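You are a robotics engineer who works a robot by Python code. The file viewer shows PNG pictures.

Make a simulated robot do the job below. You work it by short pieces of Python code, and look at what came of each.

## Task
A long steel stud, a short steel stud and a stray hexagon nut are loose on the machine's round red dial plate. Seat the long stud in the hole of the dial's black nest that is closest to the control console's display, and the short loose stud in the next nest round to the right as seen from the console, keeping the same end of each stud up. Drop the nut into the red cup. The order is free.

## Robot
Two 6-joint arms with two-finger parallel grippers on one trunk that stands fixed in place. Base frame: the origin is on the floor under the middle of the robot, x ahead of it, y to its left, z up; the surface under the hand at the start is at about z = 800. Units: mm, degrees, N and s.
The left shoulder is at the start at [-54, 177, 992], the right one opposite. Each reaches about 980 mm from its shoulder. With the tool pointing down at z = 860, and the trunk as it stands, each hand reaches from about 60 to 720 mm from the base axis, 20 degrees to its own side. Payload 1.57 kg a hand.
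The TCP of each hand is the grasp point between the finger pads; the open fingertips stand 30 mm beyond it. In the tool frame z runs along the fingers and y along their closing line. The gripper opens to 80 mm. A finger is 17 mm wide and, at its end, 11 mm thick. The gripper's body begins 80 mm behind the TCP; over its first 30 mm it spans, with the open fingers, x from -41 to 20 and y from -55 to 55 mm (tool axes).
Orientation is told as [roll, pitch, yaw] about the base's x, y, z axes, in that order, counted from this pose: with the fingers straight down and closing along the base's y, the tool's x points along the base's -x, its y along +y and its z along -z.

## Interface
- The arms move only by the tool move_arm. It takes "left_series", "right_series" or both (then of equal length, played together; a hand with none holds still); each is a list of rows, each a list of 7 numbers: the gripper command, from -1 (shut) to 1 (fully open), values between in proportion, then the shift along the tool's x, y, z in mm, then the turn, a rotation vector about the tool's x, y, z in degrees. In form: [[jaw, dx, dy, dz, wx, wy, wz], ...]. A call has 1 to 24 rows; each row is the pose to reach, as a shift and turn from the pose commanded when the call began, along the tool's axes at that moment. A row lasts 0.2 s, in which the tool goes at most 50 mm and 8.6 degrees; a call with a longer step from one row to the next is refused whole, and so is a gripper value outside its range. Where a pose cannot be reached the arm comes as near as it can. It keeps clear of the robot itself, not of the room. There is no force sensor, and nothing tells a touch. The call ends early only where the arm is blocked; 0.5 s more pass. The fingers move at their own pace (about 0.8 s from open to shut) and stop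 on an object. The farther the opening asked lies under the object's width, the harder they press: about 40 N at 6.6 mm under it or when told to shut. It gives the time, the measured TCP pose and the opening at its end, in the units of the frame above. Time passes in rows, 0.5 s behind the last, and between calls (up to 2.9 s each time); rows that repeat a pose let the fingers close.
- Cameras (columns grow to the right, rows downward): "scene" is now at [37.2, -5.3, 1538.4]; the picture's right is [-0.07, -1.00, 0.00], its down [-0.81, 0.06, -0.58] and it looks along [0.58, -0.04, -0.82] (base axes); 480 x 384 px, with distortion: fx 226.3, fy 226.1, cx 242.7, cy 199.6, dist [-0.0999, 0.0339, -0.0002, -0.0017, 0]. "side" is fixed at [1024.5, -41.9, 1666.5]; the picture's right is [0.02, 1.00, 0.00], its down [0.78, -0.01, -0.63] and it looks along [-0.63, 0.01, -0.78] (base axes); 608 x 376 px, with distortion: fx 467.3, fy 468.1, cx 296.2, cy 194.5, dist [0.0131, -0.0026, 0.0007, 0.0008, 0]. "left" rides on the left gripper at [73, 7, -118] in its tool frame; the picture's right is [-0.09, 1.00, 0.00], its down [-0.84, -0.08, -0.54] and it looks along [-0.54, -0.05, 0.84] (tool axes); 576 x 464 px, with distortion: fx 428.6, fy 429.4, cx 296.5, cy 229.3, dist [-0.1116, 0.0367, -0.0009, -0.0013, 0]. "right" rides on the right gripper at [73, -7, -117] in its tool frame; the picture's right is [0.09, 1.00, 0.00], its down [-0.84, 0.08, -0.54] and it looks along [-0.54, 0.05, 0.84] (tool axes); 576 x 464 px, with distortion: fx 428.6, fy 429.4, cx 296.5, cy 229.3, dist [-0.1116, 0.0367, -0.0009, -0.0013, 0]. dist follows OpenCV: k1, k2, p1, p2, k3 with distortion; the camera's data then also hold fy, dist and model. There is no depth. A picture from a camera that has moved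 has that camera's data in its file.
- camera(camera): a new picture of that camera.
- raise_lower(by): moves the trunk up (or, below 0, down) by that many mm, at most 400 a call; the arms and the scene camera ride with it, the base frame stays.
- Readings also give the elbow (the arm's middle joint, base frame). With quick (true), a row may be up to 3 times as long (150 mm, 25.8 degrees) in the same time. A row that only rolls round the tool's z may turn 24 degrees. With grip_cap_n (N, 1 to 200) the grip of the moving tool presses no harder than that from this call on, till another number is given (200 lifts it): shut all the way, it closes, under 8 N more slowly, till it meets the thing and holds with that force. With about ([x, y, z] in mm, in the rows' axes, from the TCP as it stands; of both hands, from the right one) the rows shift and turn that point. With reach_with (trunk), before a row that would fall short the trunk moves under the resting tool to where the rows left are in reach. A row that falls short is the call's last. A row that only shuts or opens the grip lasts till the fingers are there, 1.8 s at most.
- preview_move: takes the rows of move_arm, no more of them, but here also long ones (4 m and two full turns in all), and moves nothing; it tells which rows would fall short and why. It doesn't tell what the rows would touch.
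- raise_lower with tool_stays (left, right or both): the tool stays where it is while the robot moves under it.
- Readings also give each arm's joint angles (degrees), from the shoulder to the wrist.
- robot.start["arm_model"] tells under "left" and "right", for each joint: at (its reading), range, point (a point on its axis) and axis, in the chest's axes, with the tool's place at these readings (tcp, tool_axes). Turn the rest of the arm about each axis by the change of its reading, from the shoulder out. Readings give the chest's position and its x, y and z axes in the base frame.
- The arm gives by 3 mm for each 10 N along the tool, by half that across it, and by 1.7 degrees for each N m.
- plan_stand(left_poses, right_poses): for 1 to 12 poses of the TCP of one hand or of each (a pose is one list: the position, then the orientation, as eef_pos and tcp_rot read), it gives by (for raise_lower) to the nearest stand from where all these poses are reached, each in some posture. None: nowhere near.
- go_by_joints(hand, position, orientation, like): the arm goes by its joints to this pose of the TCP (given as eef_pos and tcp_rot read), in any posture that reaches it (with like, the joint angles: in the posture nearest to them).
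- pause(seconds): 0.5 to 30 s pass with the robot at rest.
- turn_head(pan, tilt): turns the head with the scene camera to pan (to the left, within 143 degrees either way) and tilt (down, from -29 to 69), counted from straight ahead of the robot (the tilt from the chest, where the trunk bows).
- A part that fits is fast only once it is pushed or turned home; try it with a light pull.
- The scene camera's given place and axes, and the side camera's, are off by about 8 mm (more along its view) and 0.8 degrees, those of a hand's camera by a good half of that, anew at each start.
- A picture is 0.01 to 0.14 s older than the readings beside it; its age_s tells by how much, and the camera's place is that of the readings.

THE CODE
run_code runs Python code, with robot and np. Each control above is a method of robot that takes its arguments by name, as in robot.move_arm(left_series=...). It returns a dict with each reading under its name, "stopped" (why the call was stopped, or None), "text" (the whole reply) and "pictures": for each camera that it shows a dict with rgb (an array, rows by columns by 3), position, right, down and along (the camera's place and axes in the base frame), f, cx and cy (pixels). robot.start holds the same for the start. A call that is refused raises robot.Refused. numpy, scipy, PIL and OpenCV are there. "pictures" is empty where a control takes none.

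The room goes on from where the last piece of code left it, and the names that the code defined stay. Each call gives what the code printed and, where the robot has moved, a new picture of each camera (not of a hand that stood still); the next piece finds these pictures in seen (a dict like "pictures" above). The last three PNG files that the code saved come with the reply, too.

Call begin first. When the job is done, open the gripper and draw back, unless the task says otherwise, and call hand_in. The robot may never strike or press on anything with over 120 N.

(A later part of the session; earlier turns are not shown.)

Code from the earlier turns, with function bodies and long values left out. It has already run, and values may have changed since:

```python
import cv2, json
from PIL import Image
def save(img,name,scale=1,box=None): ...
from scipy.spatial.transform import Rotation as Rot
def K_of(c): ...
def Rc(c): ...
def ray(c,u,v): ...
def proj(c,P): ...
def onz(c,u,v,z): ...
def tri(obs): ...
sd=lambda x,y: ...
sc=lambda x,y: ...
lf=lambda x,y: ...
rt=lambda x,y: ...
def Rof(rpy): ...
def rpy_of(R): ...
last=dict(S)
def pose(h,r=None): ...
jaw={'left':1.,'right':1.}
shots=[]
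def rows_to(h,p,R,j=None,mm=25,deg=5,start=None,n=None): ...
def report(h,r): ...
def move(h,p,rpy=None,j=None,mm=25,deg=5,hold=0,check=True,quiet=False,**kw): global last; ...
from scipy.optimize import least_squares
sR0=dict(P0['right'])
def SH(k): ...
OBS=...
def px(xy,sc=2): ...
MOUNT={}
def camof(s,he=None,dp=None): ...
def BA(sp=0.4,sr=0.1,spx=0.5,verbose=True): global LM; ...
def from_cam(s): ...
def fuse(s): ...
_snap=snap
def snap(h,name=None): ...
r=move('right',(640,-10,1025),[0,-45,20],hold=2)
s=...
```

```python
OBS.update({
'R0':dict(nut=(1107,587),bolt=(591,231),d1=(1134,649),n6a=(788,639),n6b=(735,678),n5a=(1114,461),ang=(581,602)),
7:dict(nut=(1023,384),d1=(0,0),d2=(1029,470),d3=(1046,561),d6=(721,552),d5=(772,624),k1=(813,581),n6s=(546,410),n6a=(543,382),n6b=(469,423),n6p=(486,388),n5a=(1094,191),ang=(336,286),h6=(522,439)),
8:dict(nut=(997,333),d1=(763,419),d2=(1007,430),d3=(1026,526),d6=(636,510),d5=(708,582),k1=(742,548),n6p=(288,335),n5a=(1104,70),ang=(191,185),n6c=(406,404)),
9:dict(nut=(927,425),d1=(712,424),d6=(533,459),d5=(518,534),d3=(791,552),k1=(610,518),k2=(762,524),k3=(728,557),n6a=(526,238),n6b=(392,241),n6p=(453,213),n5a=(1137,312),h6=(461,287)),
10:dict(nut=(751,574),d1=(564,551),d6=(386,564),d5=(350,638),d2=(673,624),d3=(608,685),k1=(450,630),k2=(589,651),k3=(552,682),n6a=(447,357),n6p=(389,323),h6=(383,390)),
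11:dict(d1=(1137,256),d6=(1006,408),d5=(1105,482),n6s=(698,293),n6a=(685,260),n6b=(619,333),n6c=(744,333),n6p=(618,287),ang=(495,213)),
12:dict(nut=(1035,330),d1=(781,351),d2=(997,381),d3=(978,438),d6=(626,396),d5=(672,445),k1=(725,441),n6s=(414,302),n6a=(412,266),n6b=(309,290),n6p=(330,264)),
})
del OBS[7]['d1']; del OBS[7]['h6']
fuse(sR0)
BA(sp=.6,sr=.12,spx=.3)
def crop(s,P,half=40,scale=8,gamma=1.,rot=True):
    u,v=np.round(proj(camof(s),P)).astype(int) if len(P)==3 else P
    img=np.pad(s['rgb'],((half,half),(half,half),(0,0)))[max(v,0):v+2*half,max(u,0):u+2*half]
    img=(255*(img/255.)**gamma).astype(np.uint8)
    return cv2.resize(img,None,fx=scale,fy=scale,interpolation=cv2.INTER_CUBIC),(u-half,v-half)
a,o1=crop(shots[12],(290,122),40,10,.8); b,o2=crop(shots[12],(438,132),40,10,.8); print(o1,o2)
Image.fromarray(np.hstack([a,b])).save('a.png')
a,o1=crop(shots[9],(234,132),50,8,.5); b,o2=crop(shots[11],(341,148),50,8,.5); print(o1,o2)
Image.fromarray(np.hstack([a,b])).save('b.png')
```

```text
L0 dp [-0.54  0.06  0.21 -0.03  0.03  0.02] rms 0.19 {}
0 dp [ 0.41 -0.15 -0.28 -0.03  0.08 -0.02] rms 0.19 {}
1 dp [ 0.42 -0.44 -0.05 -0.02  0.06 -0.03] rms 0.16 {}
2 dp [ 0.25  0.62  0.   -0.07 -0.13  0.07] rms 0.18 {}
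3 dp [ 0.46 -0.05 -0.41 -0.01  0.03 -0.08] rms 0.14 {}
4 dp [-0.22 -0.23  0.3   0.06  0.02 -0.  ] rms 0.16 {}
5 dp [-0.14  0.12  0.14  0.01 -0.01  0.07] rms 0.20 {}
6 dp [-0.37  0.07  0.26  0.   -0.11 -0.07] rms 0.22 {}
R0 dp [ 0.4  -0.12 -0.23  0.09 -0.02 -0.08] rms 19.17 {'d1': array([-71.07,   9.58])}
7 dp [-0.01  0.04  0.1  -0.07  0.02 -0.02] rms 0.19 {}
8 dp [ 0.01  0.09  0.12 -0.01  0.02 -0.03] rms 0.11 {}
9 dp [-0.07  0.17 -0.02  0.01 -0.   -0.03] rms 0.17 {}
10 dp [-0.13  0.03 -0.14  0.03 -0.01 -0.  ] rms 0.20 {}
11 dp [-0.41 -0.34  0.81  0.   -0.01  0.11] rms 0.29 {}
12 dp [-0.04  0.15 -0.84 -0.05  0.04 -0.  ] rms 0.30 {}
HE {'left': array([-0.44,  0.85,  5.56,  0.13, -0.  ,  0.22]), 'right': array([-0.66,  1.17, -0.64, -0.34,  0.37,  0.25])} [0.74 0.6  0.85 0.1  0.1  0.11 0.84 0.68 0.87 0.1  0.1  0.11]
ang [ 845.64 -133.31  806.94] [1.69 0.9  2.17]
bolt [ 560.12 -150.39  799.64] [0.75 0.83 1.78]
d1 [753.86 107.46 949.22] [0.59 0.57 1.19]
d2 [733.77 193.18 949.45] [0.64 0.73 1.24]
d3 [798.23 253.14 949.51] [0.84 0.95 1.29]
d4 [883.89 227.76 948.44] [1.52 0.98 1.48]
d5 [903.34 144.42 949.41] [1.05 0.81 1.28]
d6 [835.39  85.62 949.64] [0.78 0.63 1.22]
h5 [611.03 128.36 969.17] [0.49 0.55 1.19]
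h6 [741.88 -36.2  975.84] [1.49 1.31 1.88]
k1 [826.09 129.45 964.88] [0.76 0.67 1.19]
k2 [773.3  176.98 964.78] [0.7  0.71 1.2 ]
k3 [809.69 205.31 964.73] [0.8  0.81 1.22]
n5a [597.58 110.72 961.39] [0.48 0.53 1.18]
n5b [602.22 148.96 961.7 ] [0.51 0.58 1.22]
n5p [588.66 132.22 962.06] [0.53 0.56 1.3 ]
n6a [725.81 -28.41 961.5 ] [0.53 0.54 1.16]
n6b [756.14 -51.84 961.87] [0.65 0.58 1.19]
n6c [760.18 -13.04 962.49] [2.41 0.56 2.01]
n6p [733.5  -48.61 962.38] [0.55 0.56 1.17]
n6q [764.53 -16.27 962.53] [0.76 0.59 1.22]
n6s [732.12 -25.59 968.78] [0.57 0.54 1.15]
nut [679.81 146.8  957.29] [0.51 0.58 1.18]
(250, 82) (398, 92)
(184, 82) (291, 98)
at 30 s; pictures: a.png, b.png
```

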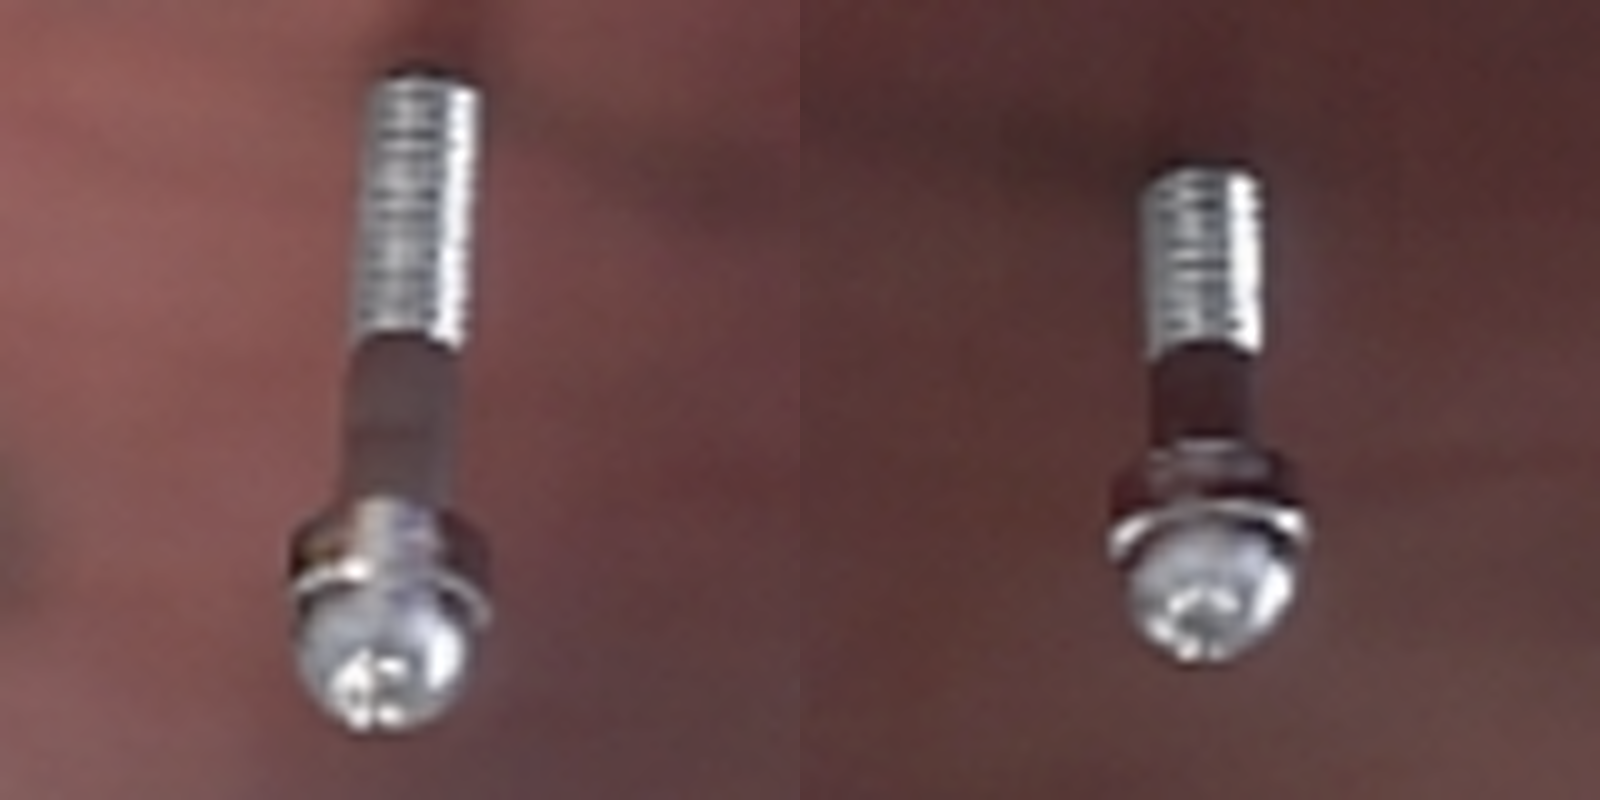

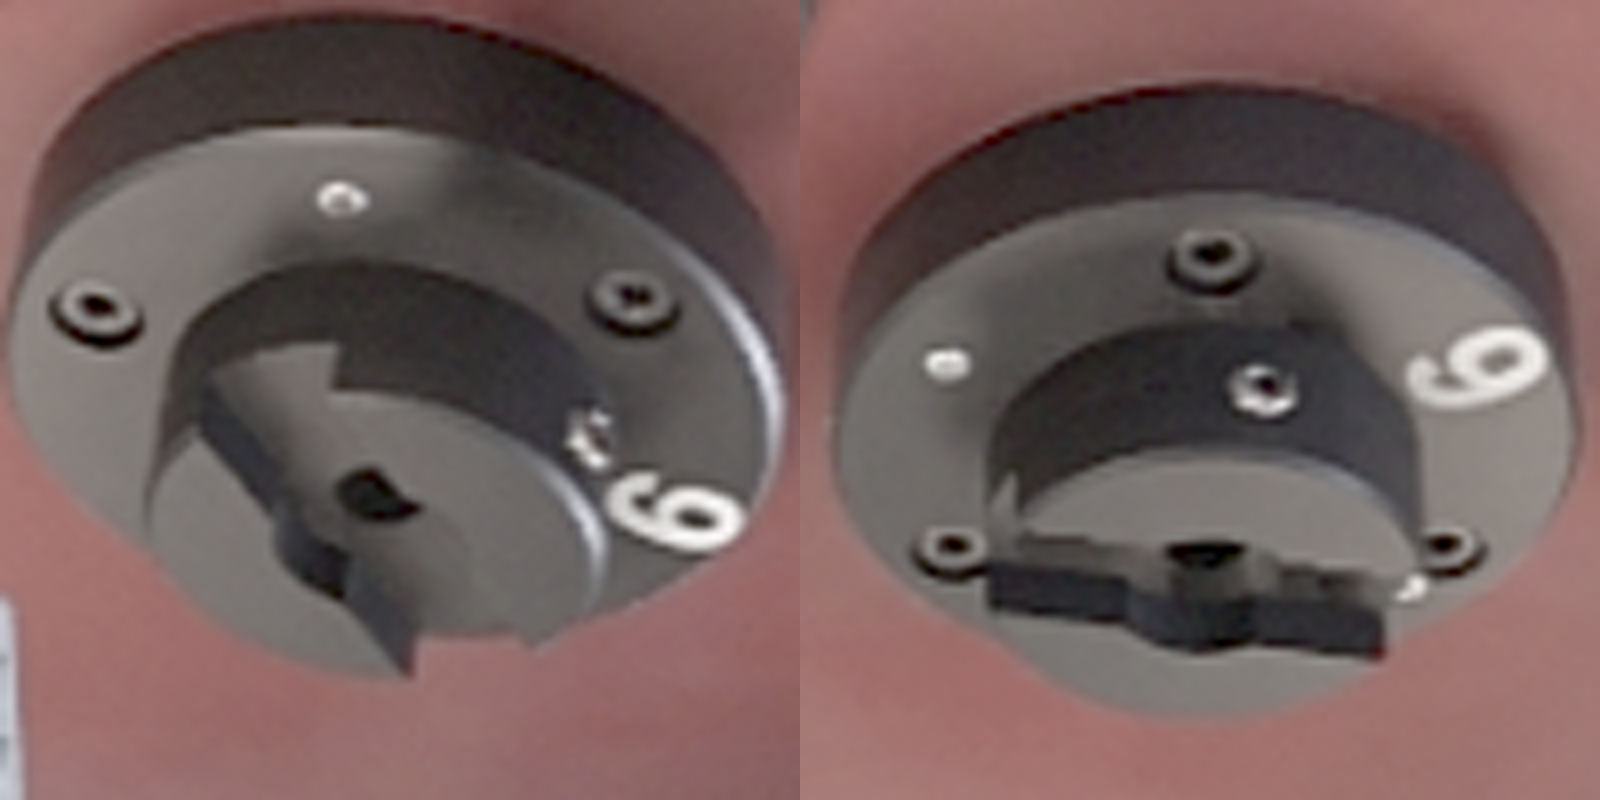

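```python
OBS['R0']['d2']=OBS['R0'].pop('d1')
for k in (9,10): OBS[k].pop('h6')
ball={0:dict(A=(522,411)),1:dict(A=(697,300),B=(455,389)),2:dict(A=(732,35),B=(390,166)),3:dict(A=(644,160),B=(491,345)),4:dict(A=(341,219),B=(35,238)),5:dict(A=(426,514)),6:dict(A=(692,414),B=(611,580)),
7:dict(A=(875,338),B=(659,351)),8:dict(A=(784,279),B=(481,300)),9:dict(A=(893,350),B=(717,279)),10:dict(A=(737,503),B=(610,418)),11:dict(B=(801,174),A=(1137,46)),12:dict(A=(878,299),B=(577,293))}
for k in ball: OBS[k].update(ball[k])
BA(sp=.6,sr=.12,spx=.3)
def circ(c,r,n=72,R=None):
    t=np.linspace(0,2*np.pi,n+1); P=np.stack([r*np.cos(t),r*np.sin(t),0*t],1)
    if R is not None: P=P@R.T
    return P+np.array(c,float)
def overlay(s,P,curves,half=40,scale=8,gamma=.7,cam=None):
    c=cam or camof(s)
    uv=tuple(np.round(proj(c,P)).astype(int)) if len(P)==3 else P
    uv=(int(np.clip(uv[0],0,s['rgb'].shape[1])),int(np.clip(uv[1],0,s['rgb'].shape[0])))
    img,o=crop(s,uv,half,scale,gamma); img=img.copy()
    for cu in curves:
        col=(0,255,0)
        if isinstance(cu,tuple): cu,col=cu
        q=(np.atleast_2d(proj(c,cu))-o+.5)*scale-.5
        cv2.polylines(img,[np.round(q*16).astype(np.int32)],False,col,1,cv2.LINE_AA,4)
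    return img
def sphere_outline(c,P,r):
    d=P-c['position']; d/=np.linalg.norm(d); a=np.cross(d,[0,0,1]); a/=np.linalg.norm(a); b=np.cross(d,a)
    return circ(P,r,R=np.stack([a,b,d],1))
ZD=948.6
def studc(s,P,L,ax=np.array([0,0,1.]),cam=None):
    c=cam or camof(s); P=np.array(P,float)
    Rr=Rot.align_vectors([ax],[[0,0,1]])[0].as_matrix()
    return [sphere_outline(c,P,4),circ(P-ax*4,4.75,R=Rr),circ(P-ax*7.5,4.75,R=Rr),circ(P-ax*L,3,R=Rr)]
def grid(ims,n):
    while len(ims)%n: ims=ims+[np.zeros_like(ims[0])]
    return np.vstack([np.hstack(ims[i:i+n]) for i in range(0,len(ims),n)])
ims=[]
for n in 'BA':
    for k in (12,8,9,3):
        P=LM[n]; ims.append(overlay(shots[k],P-[0,0,12],studc(shots[k],P,P[2]-ZD),40,5))
Image.fromarray(grid(ims,4)).save('a.png')
def nestc(c):
    x,y=c[:2]; return [circ((x,y,ZD),30),circ((x,y,961),30),circ((x,y,961),17),circ((x,y,975),17),(circ((x,y,975),8),(255,255,0)),(circ((x,y,969.3),3.4),(255,0,0))]
H5=LM['h5'].copy(); H6=np.array([747.7,-31.4,969.3])
ims=[overlay(shots[k],H6,nestc(H6),50,5,.5) for k in (9,11,7)]+[overlay(shots[k],H5,nestc(H5),50,5,.5) for k in (5,6,4)]
Image.fromarray(grid(ims,3)).save('b.png')
```

```text
L0 dp [-0.56  0.17  0.28 -0.02  0.02  0.01] rms 0.19 {}
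0 dp [ 0.43 -0.14 -0.15 -0.05  0.09 -0.01] rms 0.20 {}
1 dp [ 0.44 -0.53 -0.29 -0.    0.02 -0.03] rms 0.18 {}
2 dp [ 0.38  0.64  0.01 -0.08 -0.09  0.04] rms 0.20 {}
3 dp [ 0.42 -0.02 -0.3  -0.02  0.06 -0.08] rms 0.21 {}
4 dp [-0.22 -0.28  0.35  0.07  0.04  0.02] rms 0.15 {}
5 dp [-0.15  0.09  0.08  0.05 -0.01  0.06] rms 0.21 {}
6 dp [-0.4   0.12  0.26 -0.02 -0.1  -0.06] rms 0.26 {}
R0 dp [ 0.55 -0.15 -0.27  0.09 -0.02 -0.04] rms 0.31 {}
7 dp [ 0.06  0.02  0.08 -0.07  0.01  0.  ] rms 0.19 {}
8 dp [-0.08 -0.05 -0.07  0.03 -0.01 -0.01] rms 0.19 {}
9 dp [-0.2   0.21 -0.01 -0.   -0.02 -0.07] rms 0.18 {}
10 dp [-0.25  0.12  0.08 -0.02 -0.   -0.03] rms 0.23 {}
11 dp [-0.52 -0.26  0.94  0.    0.    0.06] rms 0.24 {}
12 dp [ 0.12  0.09 -1.05 -0.02  0.03  0.04] rms 0.30 {}
HE {'left': array([-0.21,  1.01,  5.58,  0.15,  0.02,  0.21]), 'right': array([-0.49,  1.18, -0.6 , -0.33,  0.39,  0.26])} [0.71 0.59 0.85 0.09 0.09 0.11 0.8  0.65 0.85 0.09 0.1  0.11]
A [662.96  70.66 970.92] [0.45 0.48 1.11]
B [682.87   1.68 977.9 ] [0.46 0.49 1.1 ]
ang [ 845.09 -133.27  806.91] [1.61 0.87 2.07]
bolt [ 559.93 -150.45  799.29] [0.74 0.81 1.72]
d1 [754.13 107.58 948.64] [0.58 0.56 1.18]
d2 [733.87 193.42 948.89] [0.64 0.71 1.22]
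d3 [798.51 253.54 948.89] [0.82 0.93 1.27]
d4 [884.2  228.09 947.88] [1.51 0.97 1.46]
d5 [903.78 144.62 948.83] [1.03 0.8  1.27]
d6 [835.66  85.72 949.1 ] [0.77 0.63 1.21]
h5 [611.04 128.51 968.54] [0.48 0.53 1.17]
k1 [826.37 129.62 964.35] [0.75 0.66 1.18]
k2 [773.51 177.21 964.24] [0.69 0.7  1.18]
k3 [810.   205.61 964.14] [0.78 0.79 1.21]
n5a [597.5  110.82 960.87] [0.47 0.52 1.16]
n5b [602.21 149.16 961.03] [0.5  0.57 1.19]
n5p [588.64 132.36 961.38] [0.52 0.55 1.28]
n6a [725.82 -28.42 961.11] [0.52 0.53 1.14]
n6b [756.18 -51.89 961.45] [0.65 0.57 1.17]
n6c [760.75 -13.11 961.66] [2.38 0.55 1.98]
n6p [733.54 -48.66 961.97] [0.54 0.55 1.14]
n6q [764.84 -16.38 962.  ] [0.75 0.58 1.19]
n6s [732.26 -25.62 968.33] [0.56 0.53 1.13]
nut [679.87 147.   956.76] [0.5  0.57 1.16]
at 30 s; pictures: a.png, b.png
```

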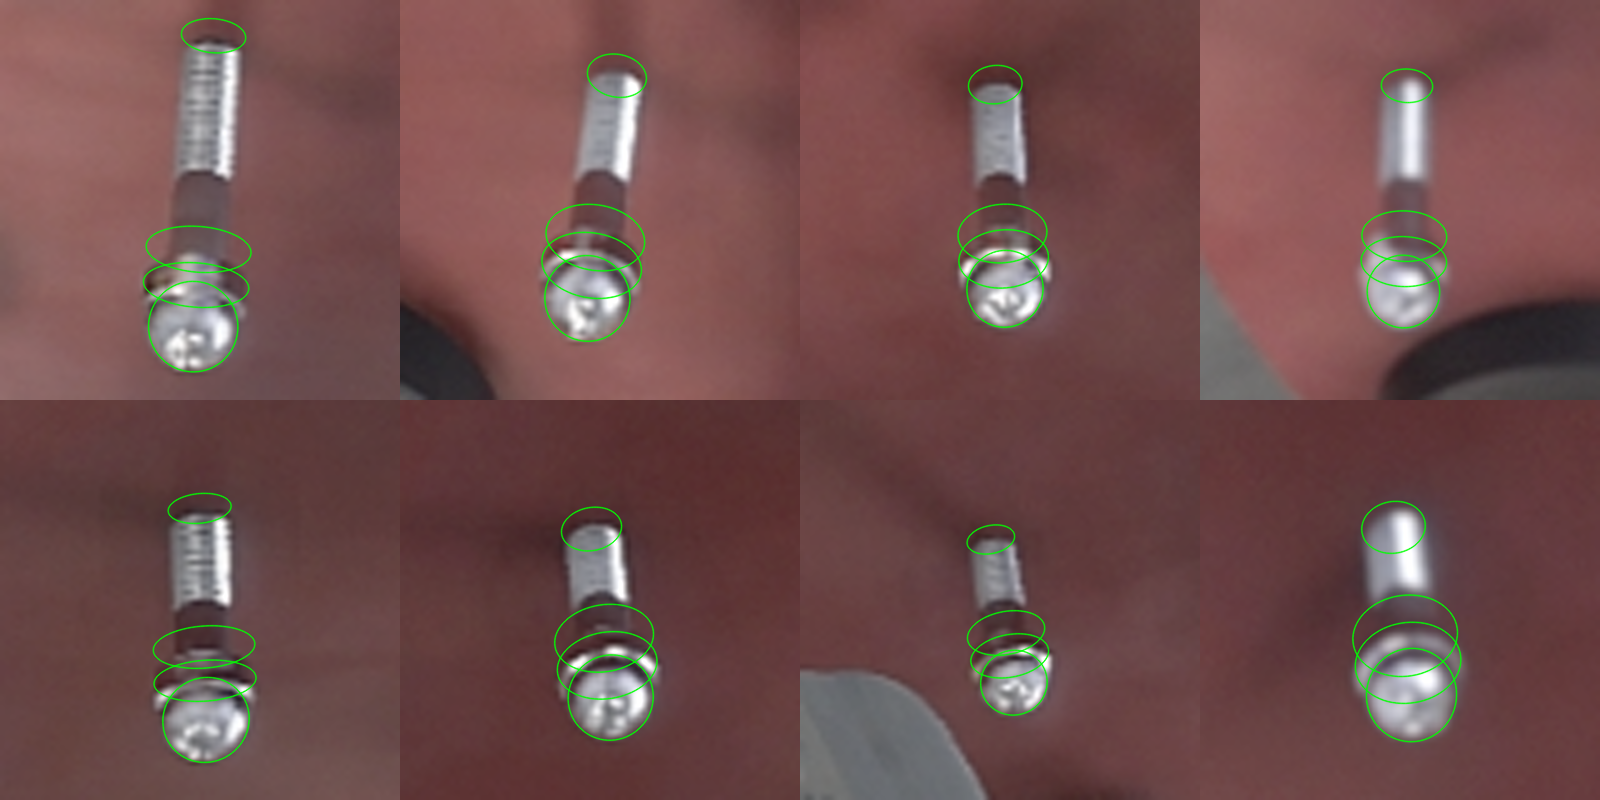

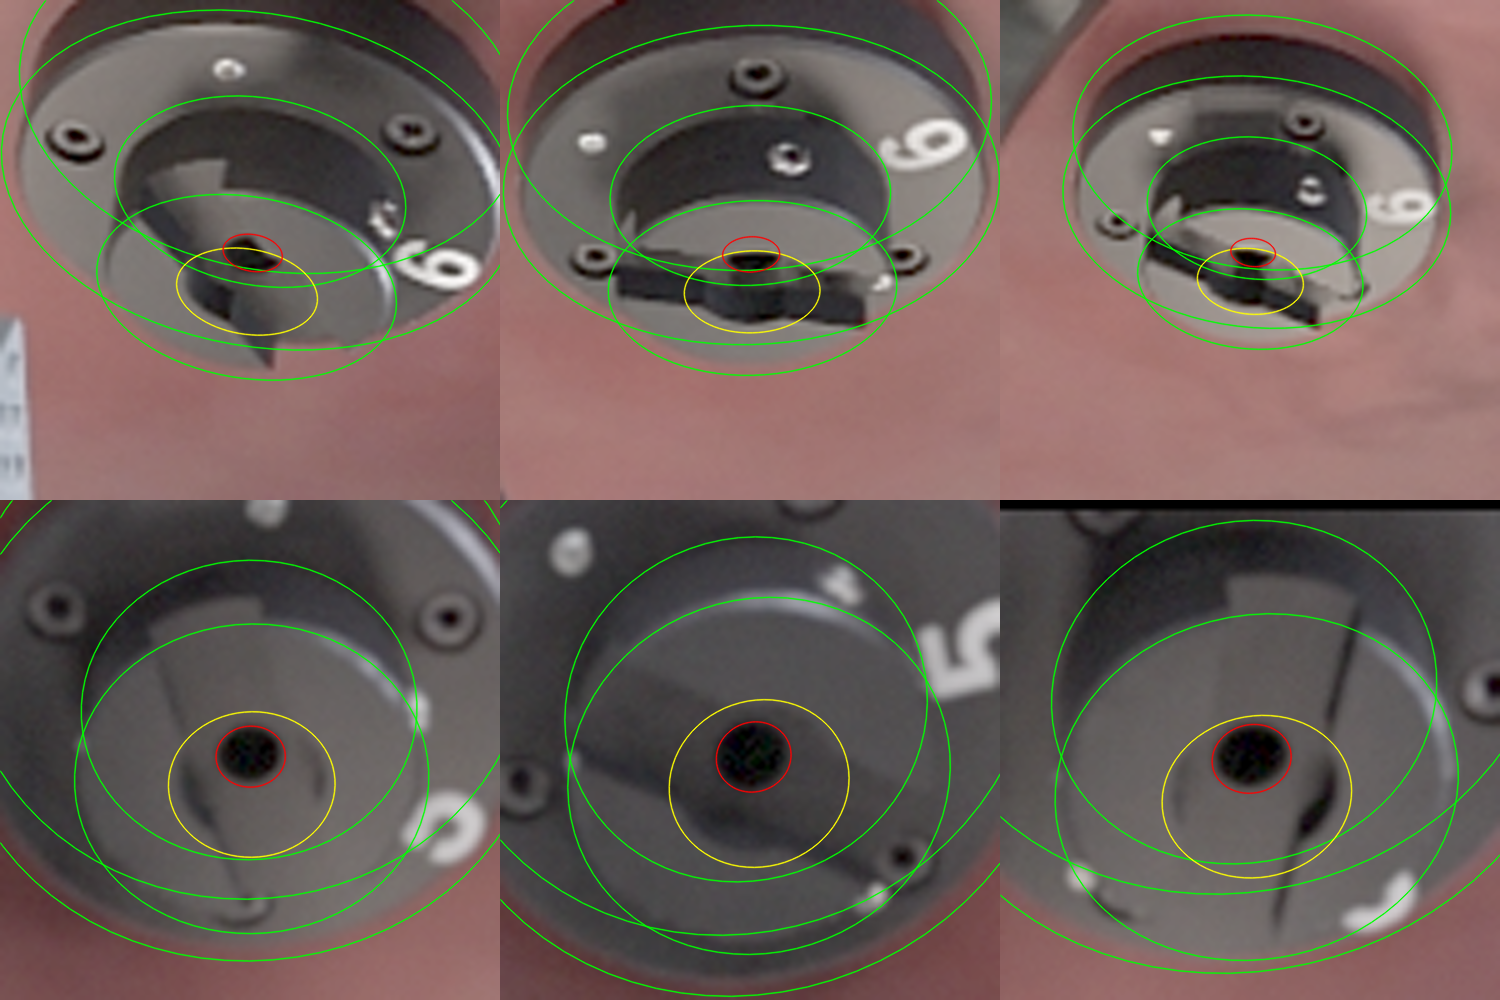

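```python
def toolcam(h):
    s=dict(SH(h[0].upper()+'0')); s['tp']=np.zeros(3); s['tR']=np.eye(3); s['dp']=np.zeros(6); return camof(s)
def ony(c,uv,y):
    o,d=ray(c,*uv); return o+d*(y-o[1])/d[1]
c=toolcam('right')
for uv,y in [((371,315),-39.85),((374,389),-39.85),((806,347),39.85),((788,420),39.85),((205,795),-39.85),((942,830),39.85),((137,755),-39.85)]: print('R',uv,ony(c,px(uv),y))
c=toolcam('left')
for uv,y in [((364,360),-39.9),((385,437),-39.9),((815,320),39.9),((811,396),39.9),((205,908),-39.9),((1005,865),39.9)]: print('L',uv,ony(c,px(uv),y))
ZD=950.
def studc(s,P,L,ax=np.array([0,0,1.]),cam=None):
    c=cam or camof(s); P=np.array(P,float)
    Rr=Rot.align_vectors([ax],[[0,0,1]])[0].as_matrix()
    return [sphere_outline(c,P,4),circ(P-ax*2.8,4.5,R=Rr),circ(P-ax*5.8,4.5,R=Rr),circ(P-ax*L,2.55,R=Rr)]
ims=[]
for n in 'BA':
    for k in (12,8,9,7):
        P=LM[n]; ims.append(overlay(shots[k],P-[0,0,12],studc(shots[k],P,P[2]-ZD),40,5))
Image.fromarray(grid(ims,4)).save('a.png')
def nestc(c):
    x,y=c[:2]; return [circ((x,y,ZD),28),circ((x,y,961),28),circ((x,y,961),16),circ((x,y,974.3),16),(circ((x,y,974.3),7),(255,255,0)),(circ((x,y,968.8),3.0),(255,0,0))]
H5=LM['h5'].copy(); H6=np.array([747.7,-31.4,968.8])
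ims=[overlay(shots[k],H6,nestc(H6),50,5,.5) for k in (9,11,7)]+[overlay(shots[k],H5,nestc(H5),50,5,.5) for k in (5,6,4)]
Image.fromarray(grid(ims,3)).save('b.png')
a,_=crop(shots[11],(170,185),50,8,.8); b,_=crop(shots[11],(412,200),50,8,.8)
Image.fromarray(np.hstack([a,b])).save('c.png')
```

```text
R (371, 315) [  9.05 -39.85  25.88]
R (374, 389) [ -5.74 -39.85  25.28]
R (806, 347) [ 9.58 39.85 25.62]
R (788, 420) [-6.32 39.85 26.15]
R (205, 795) [ -7.49 -39.85 -62.73]
R (942, 830) [ -6.52  39.85 -63.38]
R (137, 755) [  9.55 -39.85 -70.97]
L (364, 360) [ 10.52 -39.9   25.8 ]
L (385, 437) [ -5.93 -39.9   26.28]
L (815, 320) [10.94 39.9  25.34]
L (811, 396) [-4.44 39.9  26.  ]
L (205, 908) [ -6.01 -39.9  -66.11]
L (1005, 865) [ -4.97  39.9  -66.44]
at 30 s; pictures: a.png, b.png, c.png
```

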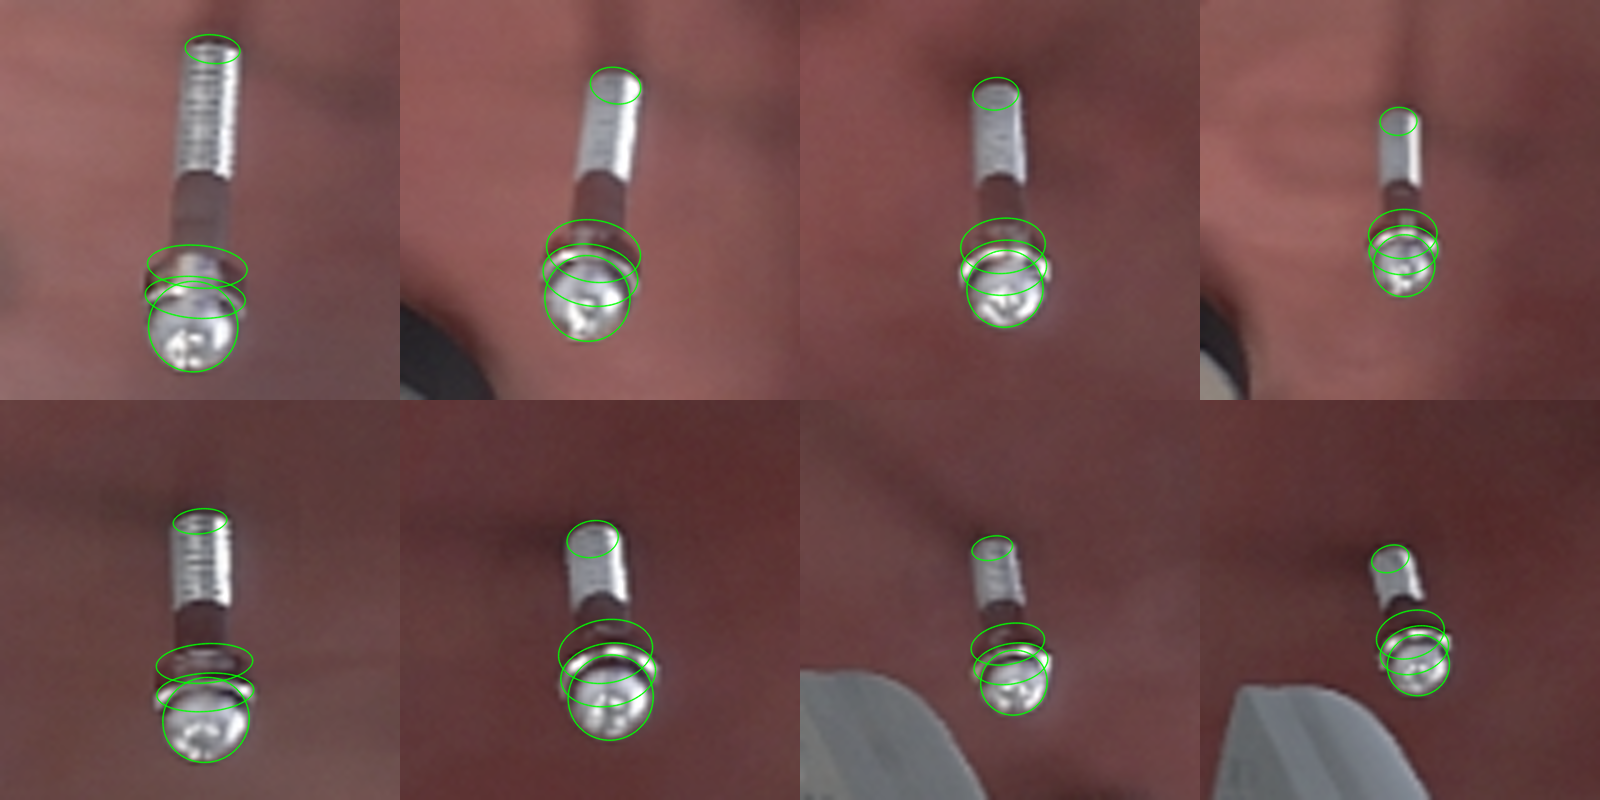

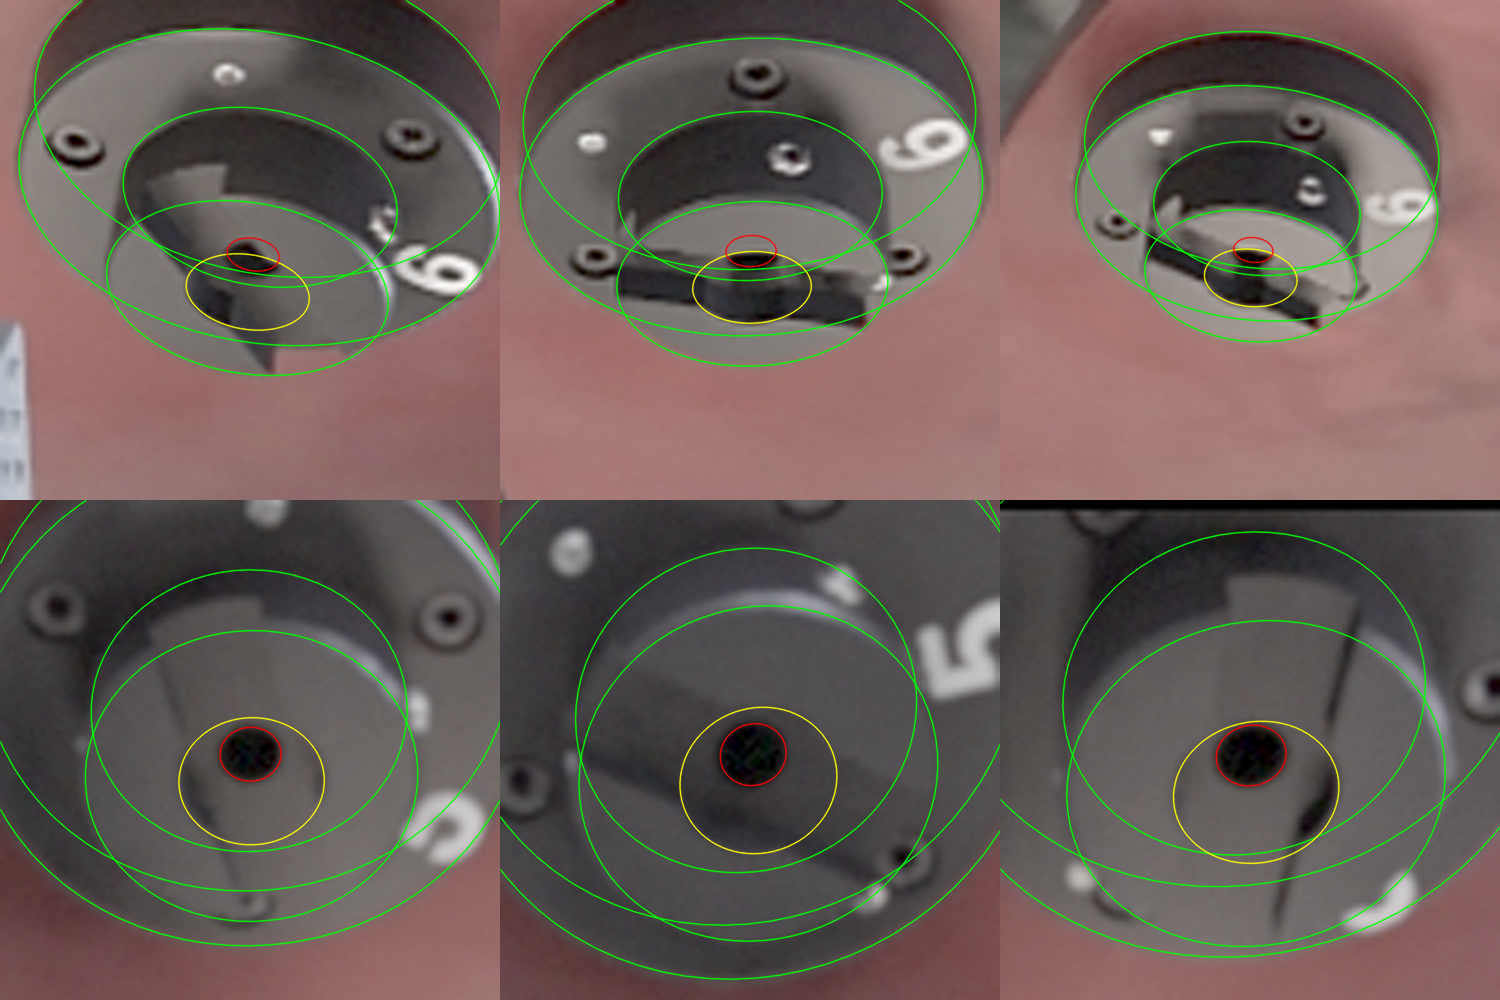

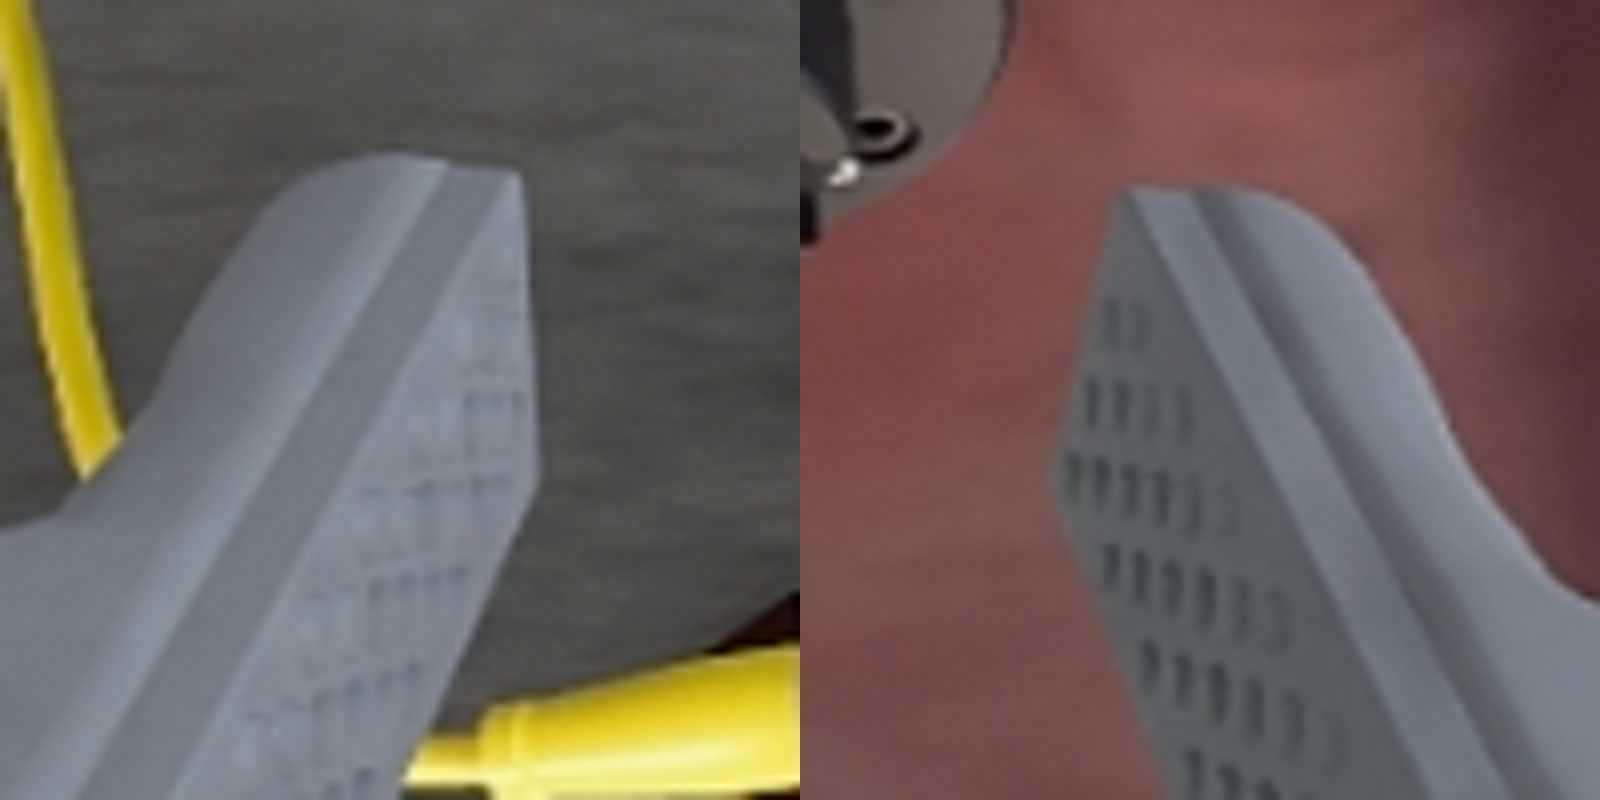

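```python
def jawval(w): return w/80*2-1
def grip(h,w=None,j=None,n=1,**kw):
    global last
    j=jawval(w) if j is None else j
    r=robot.move_arm(**{h+'_series':[[float(j),0,0,0,0,0,0]]*n},**kw); last=r; jaw[h]=j; report(h,r); return r
r=move('right',(600,-60,1070),[0,-35,10])
FS={}
for h in ('right','left'):
    ims=[]
    for w in (50,24,10,0):
        r=grip(h,w,n=3); s=snap(h); s['w']=r[h+'_gripper_width']; FS[h,w]=s
        ims.append(cv2.resize(s['rgb'][140:240,190:390],None,fx=4,fy=4,interpolation=cv2.INTER_CUBIC))
    Image.fromarray(grid(ims,2)).save(h+'.png')
```

```text
right t=31.0 pos [ 600.5  -61.9 1068.4] rpy [  0.  -35.1  10.1] w 79.7 err [ 0.5 -1.9 -1.6] stop None q [-10.9, 13.6, 0.0, 90.7, -2.3, 47.0, 1.3]
right t=32.1 pos [ 600.9  -60.  1070.7] rpy [ -0.1 -35.1  10.1] w 50.0 err [0.9 0.  0.7] stop None q [-11.0, 13.7, 0.0, 90.7, -2.4, 47.0, 1.4]
shot 13 right None
right t=33.3 pos [ 600.9  -60.  1070.7] rpy [ -0.1 -35.1  10.1] w 24.0 err [0.9 0.  0.7] stop None q [-11.0, 13.7, 0.0, 90.7, -2.4, 47.0, 1.4]
shot 14 right None
right t=34.3 pos [ 600.9  -60.  1070.7] rpy [ -0.1 -35.1  10.1] w 10.1 err [0.9 0.  0.7] stop None q [-11.0, 13.7, 0.0, 90.7, -2.4, 47.0, 1.4]
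shot 15 right None
right t=35.3 pos [ 600.9  -60.  1070.7] rpy [ -0.1 -35.1  10.1] w 0.4 err [0.9 0.  0.7] stop None q [-11.0, 13.7, 0.0, 90.7, -2.4, 47.0, 1.4]
shot 16 right None
left t=36.5 pos [ 539.4  270.4 1129.4] rpy [-0.1 -9.8 -0.2] w 49.9 err [-0.6  0.4 -0.6] stop None q [10.6, 18.6, 0.0, 70.9, 3.5, 72.5, -11.3]
shot 17 left None
left t=37.7 pos [ 539.5  270.4 1129.4] rpy [-0.1 -9.8 -0.2] w 23.7 err [-0.5  0.4 -0.6] stop None q [10.6, 18.6, 0.0, 70.9, 3.5, 72.5, -11.3]
shot 18 left None
left t=38.7 pos [ 539.4  270.4 1129.4] rpy [-0.1 -9.8 -0.2] w 10.2 err [-0.6  0.4 -0.6] stop None q [10.6, 18.6, 0.0, 70.9, 3.5, 72.5, -11.3]
shot 19 left None
left t=39.7 pos [ 539.5  270.4 1129.4] rpy [-0.1 -9.8 -0.2] w 0.0 err [-0.5  0.4 -0.6] stop None q [10.6, 18.6, 0.0, 70.9, 3.5, 72.5, -11.3]
shot 20 left None
at 40 s; pictures: scene, right, left, side, right.png, left.png
```

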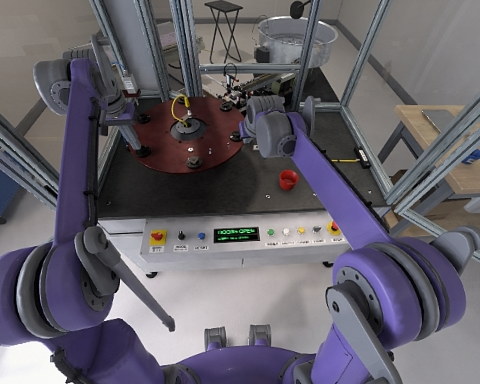

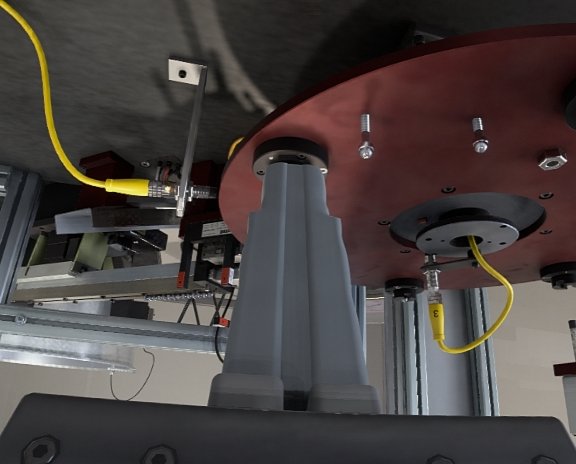

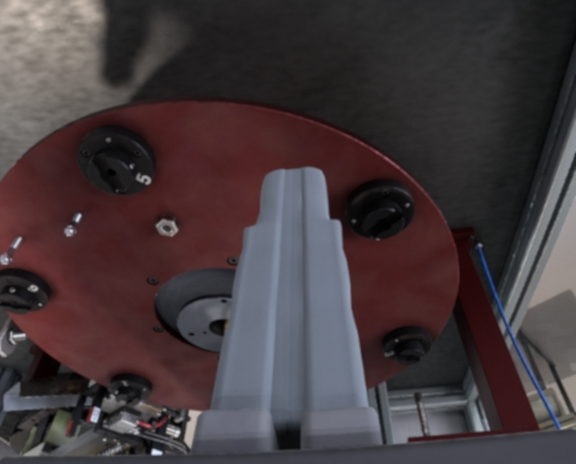

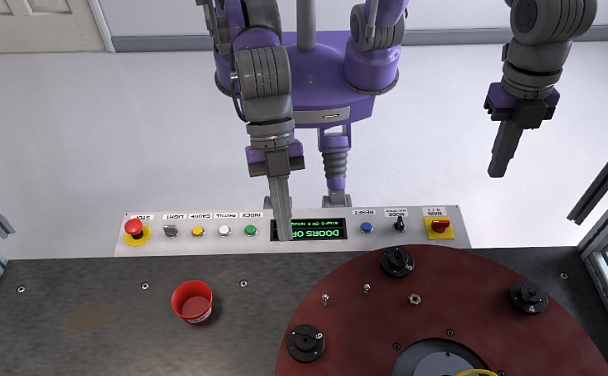

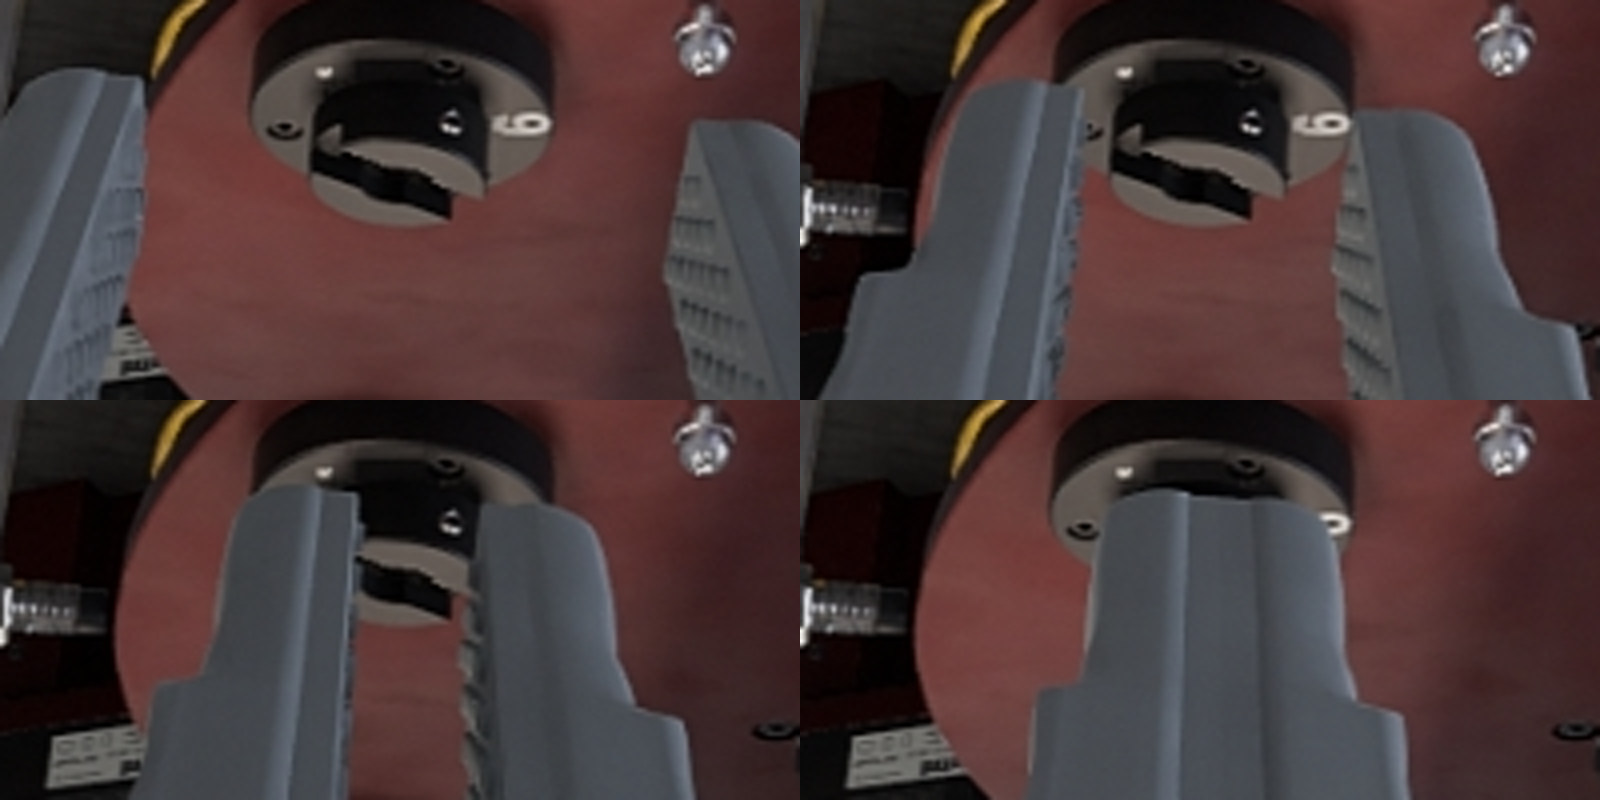

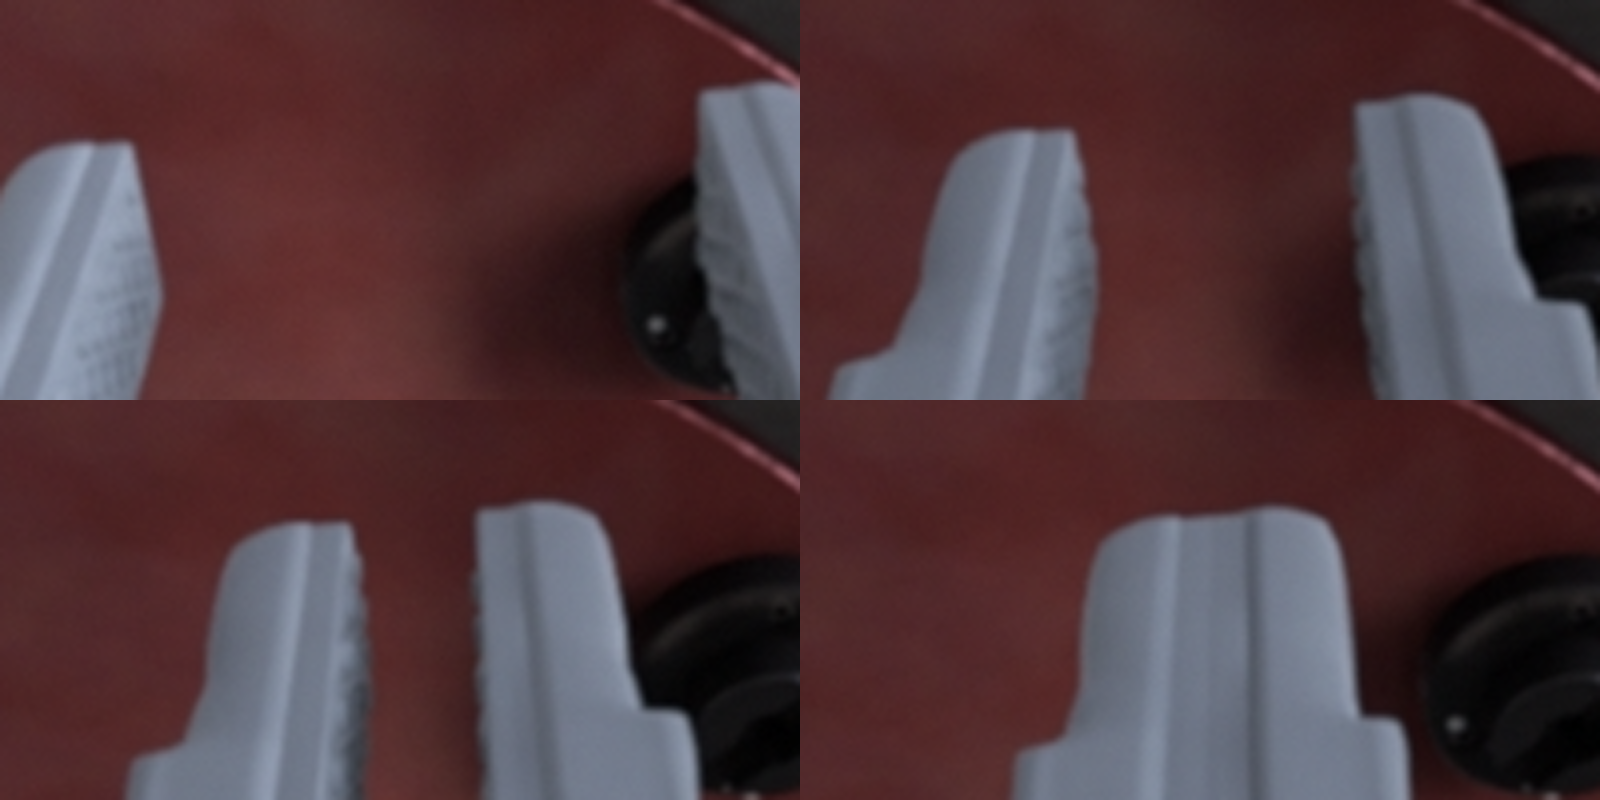

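```python
c4=lambda x,y:np.array([190+(x+.5)/4-.5,140+(y+.5)/4-.5])
FO={'right':[(79.8,px((371,315)),px((806,347))),(50,c4(141,78),c4(693,121)),(24,c4(279,88),c4(556,112)),(10.1,c4(355,93),c4(481,103))],
'left':[(79.8,px((364,360)),px((815,320))),(49.9,c4(132,143),c4(701,93)),(23.7,c4(273,131),c4(557,104)),(10.2,c4(350,123),c4(478,112))]}
for h in FO:
    c=toolcam(h)
    def f(x):
        return np.concatenate([np.concatenate([proj(c,[x[0],x[1]-w/2-x[3],x[2]])-a,proj(c,[x[0],x[1]+w/2+x[3],x[2]])-b]) for w,a,b in FO[h]])
    sol=least_squares(f,[8,0,30,0]); print(h,sol.x,np.round(sol.fun,1), c['position'])
```

```text
right [ 7.94 -0.14 29.16  0.85] [-0.7 -0.9 -1.   0.1 -0.1  0.1  0.3  0.2  0.6  0.2  0.2 -0.4  0.3  0.4  0.5  0.4] [  72.81   -5.82 -117.6 ]
left [ 9.63 -0.01 28.25  0.7 ] [ 0.2 -0.6  0.  -0.1 -0.4  0.   0.3  0.2  0.3 -0.2 -0.5  0.5 -0.2  0.1  0.2  0.1] [  73.65    7.83 -111.33]
at 40 s; pictures: none, as the robot has not moved
```

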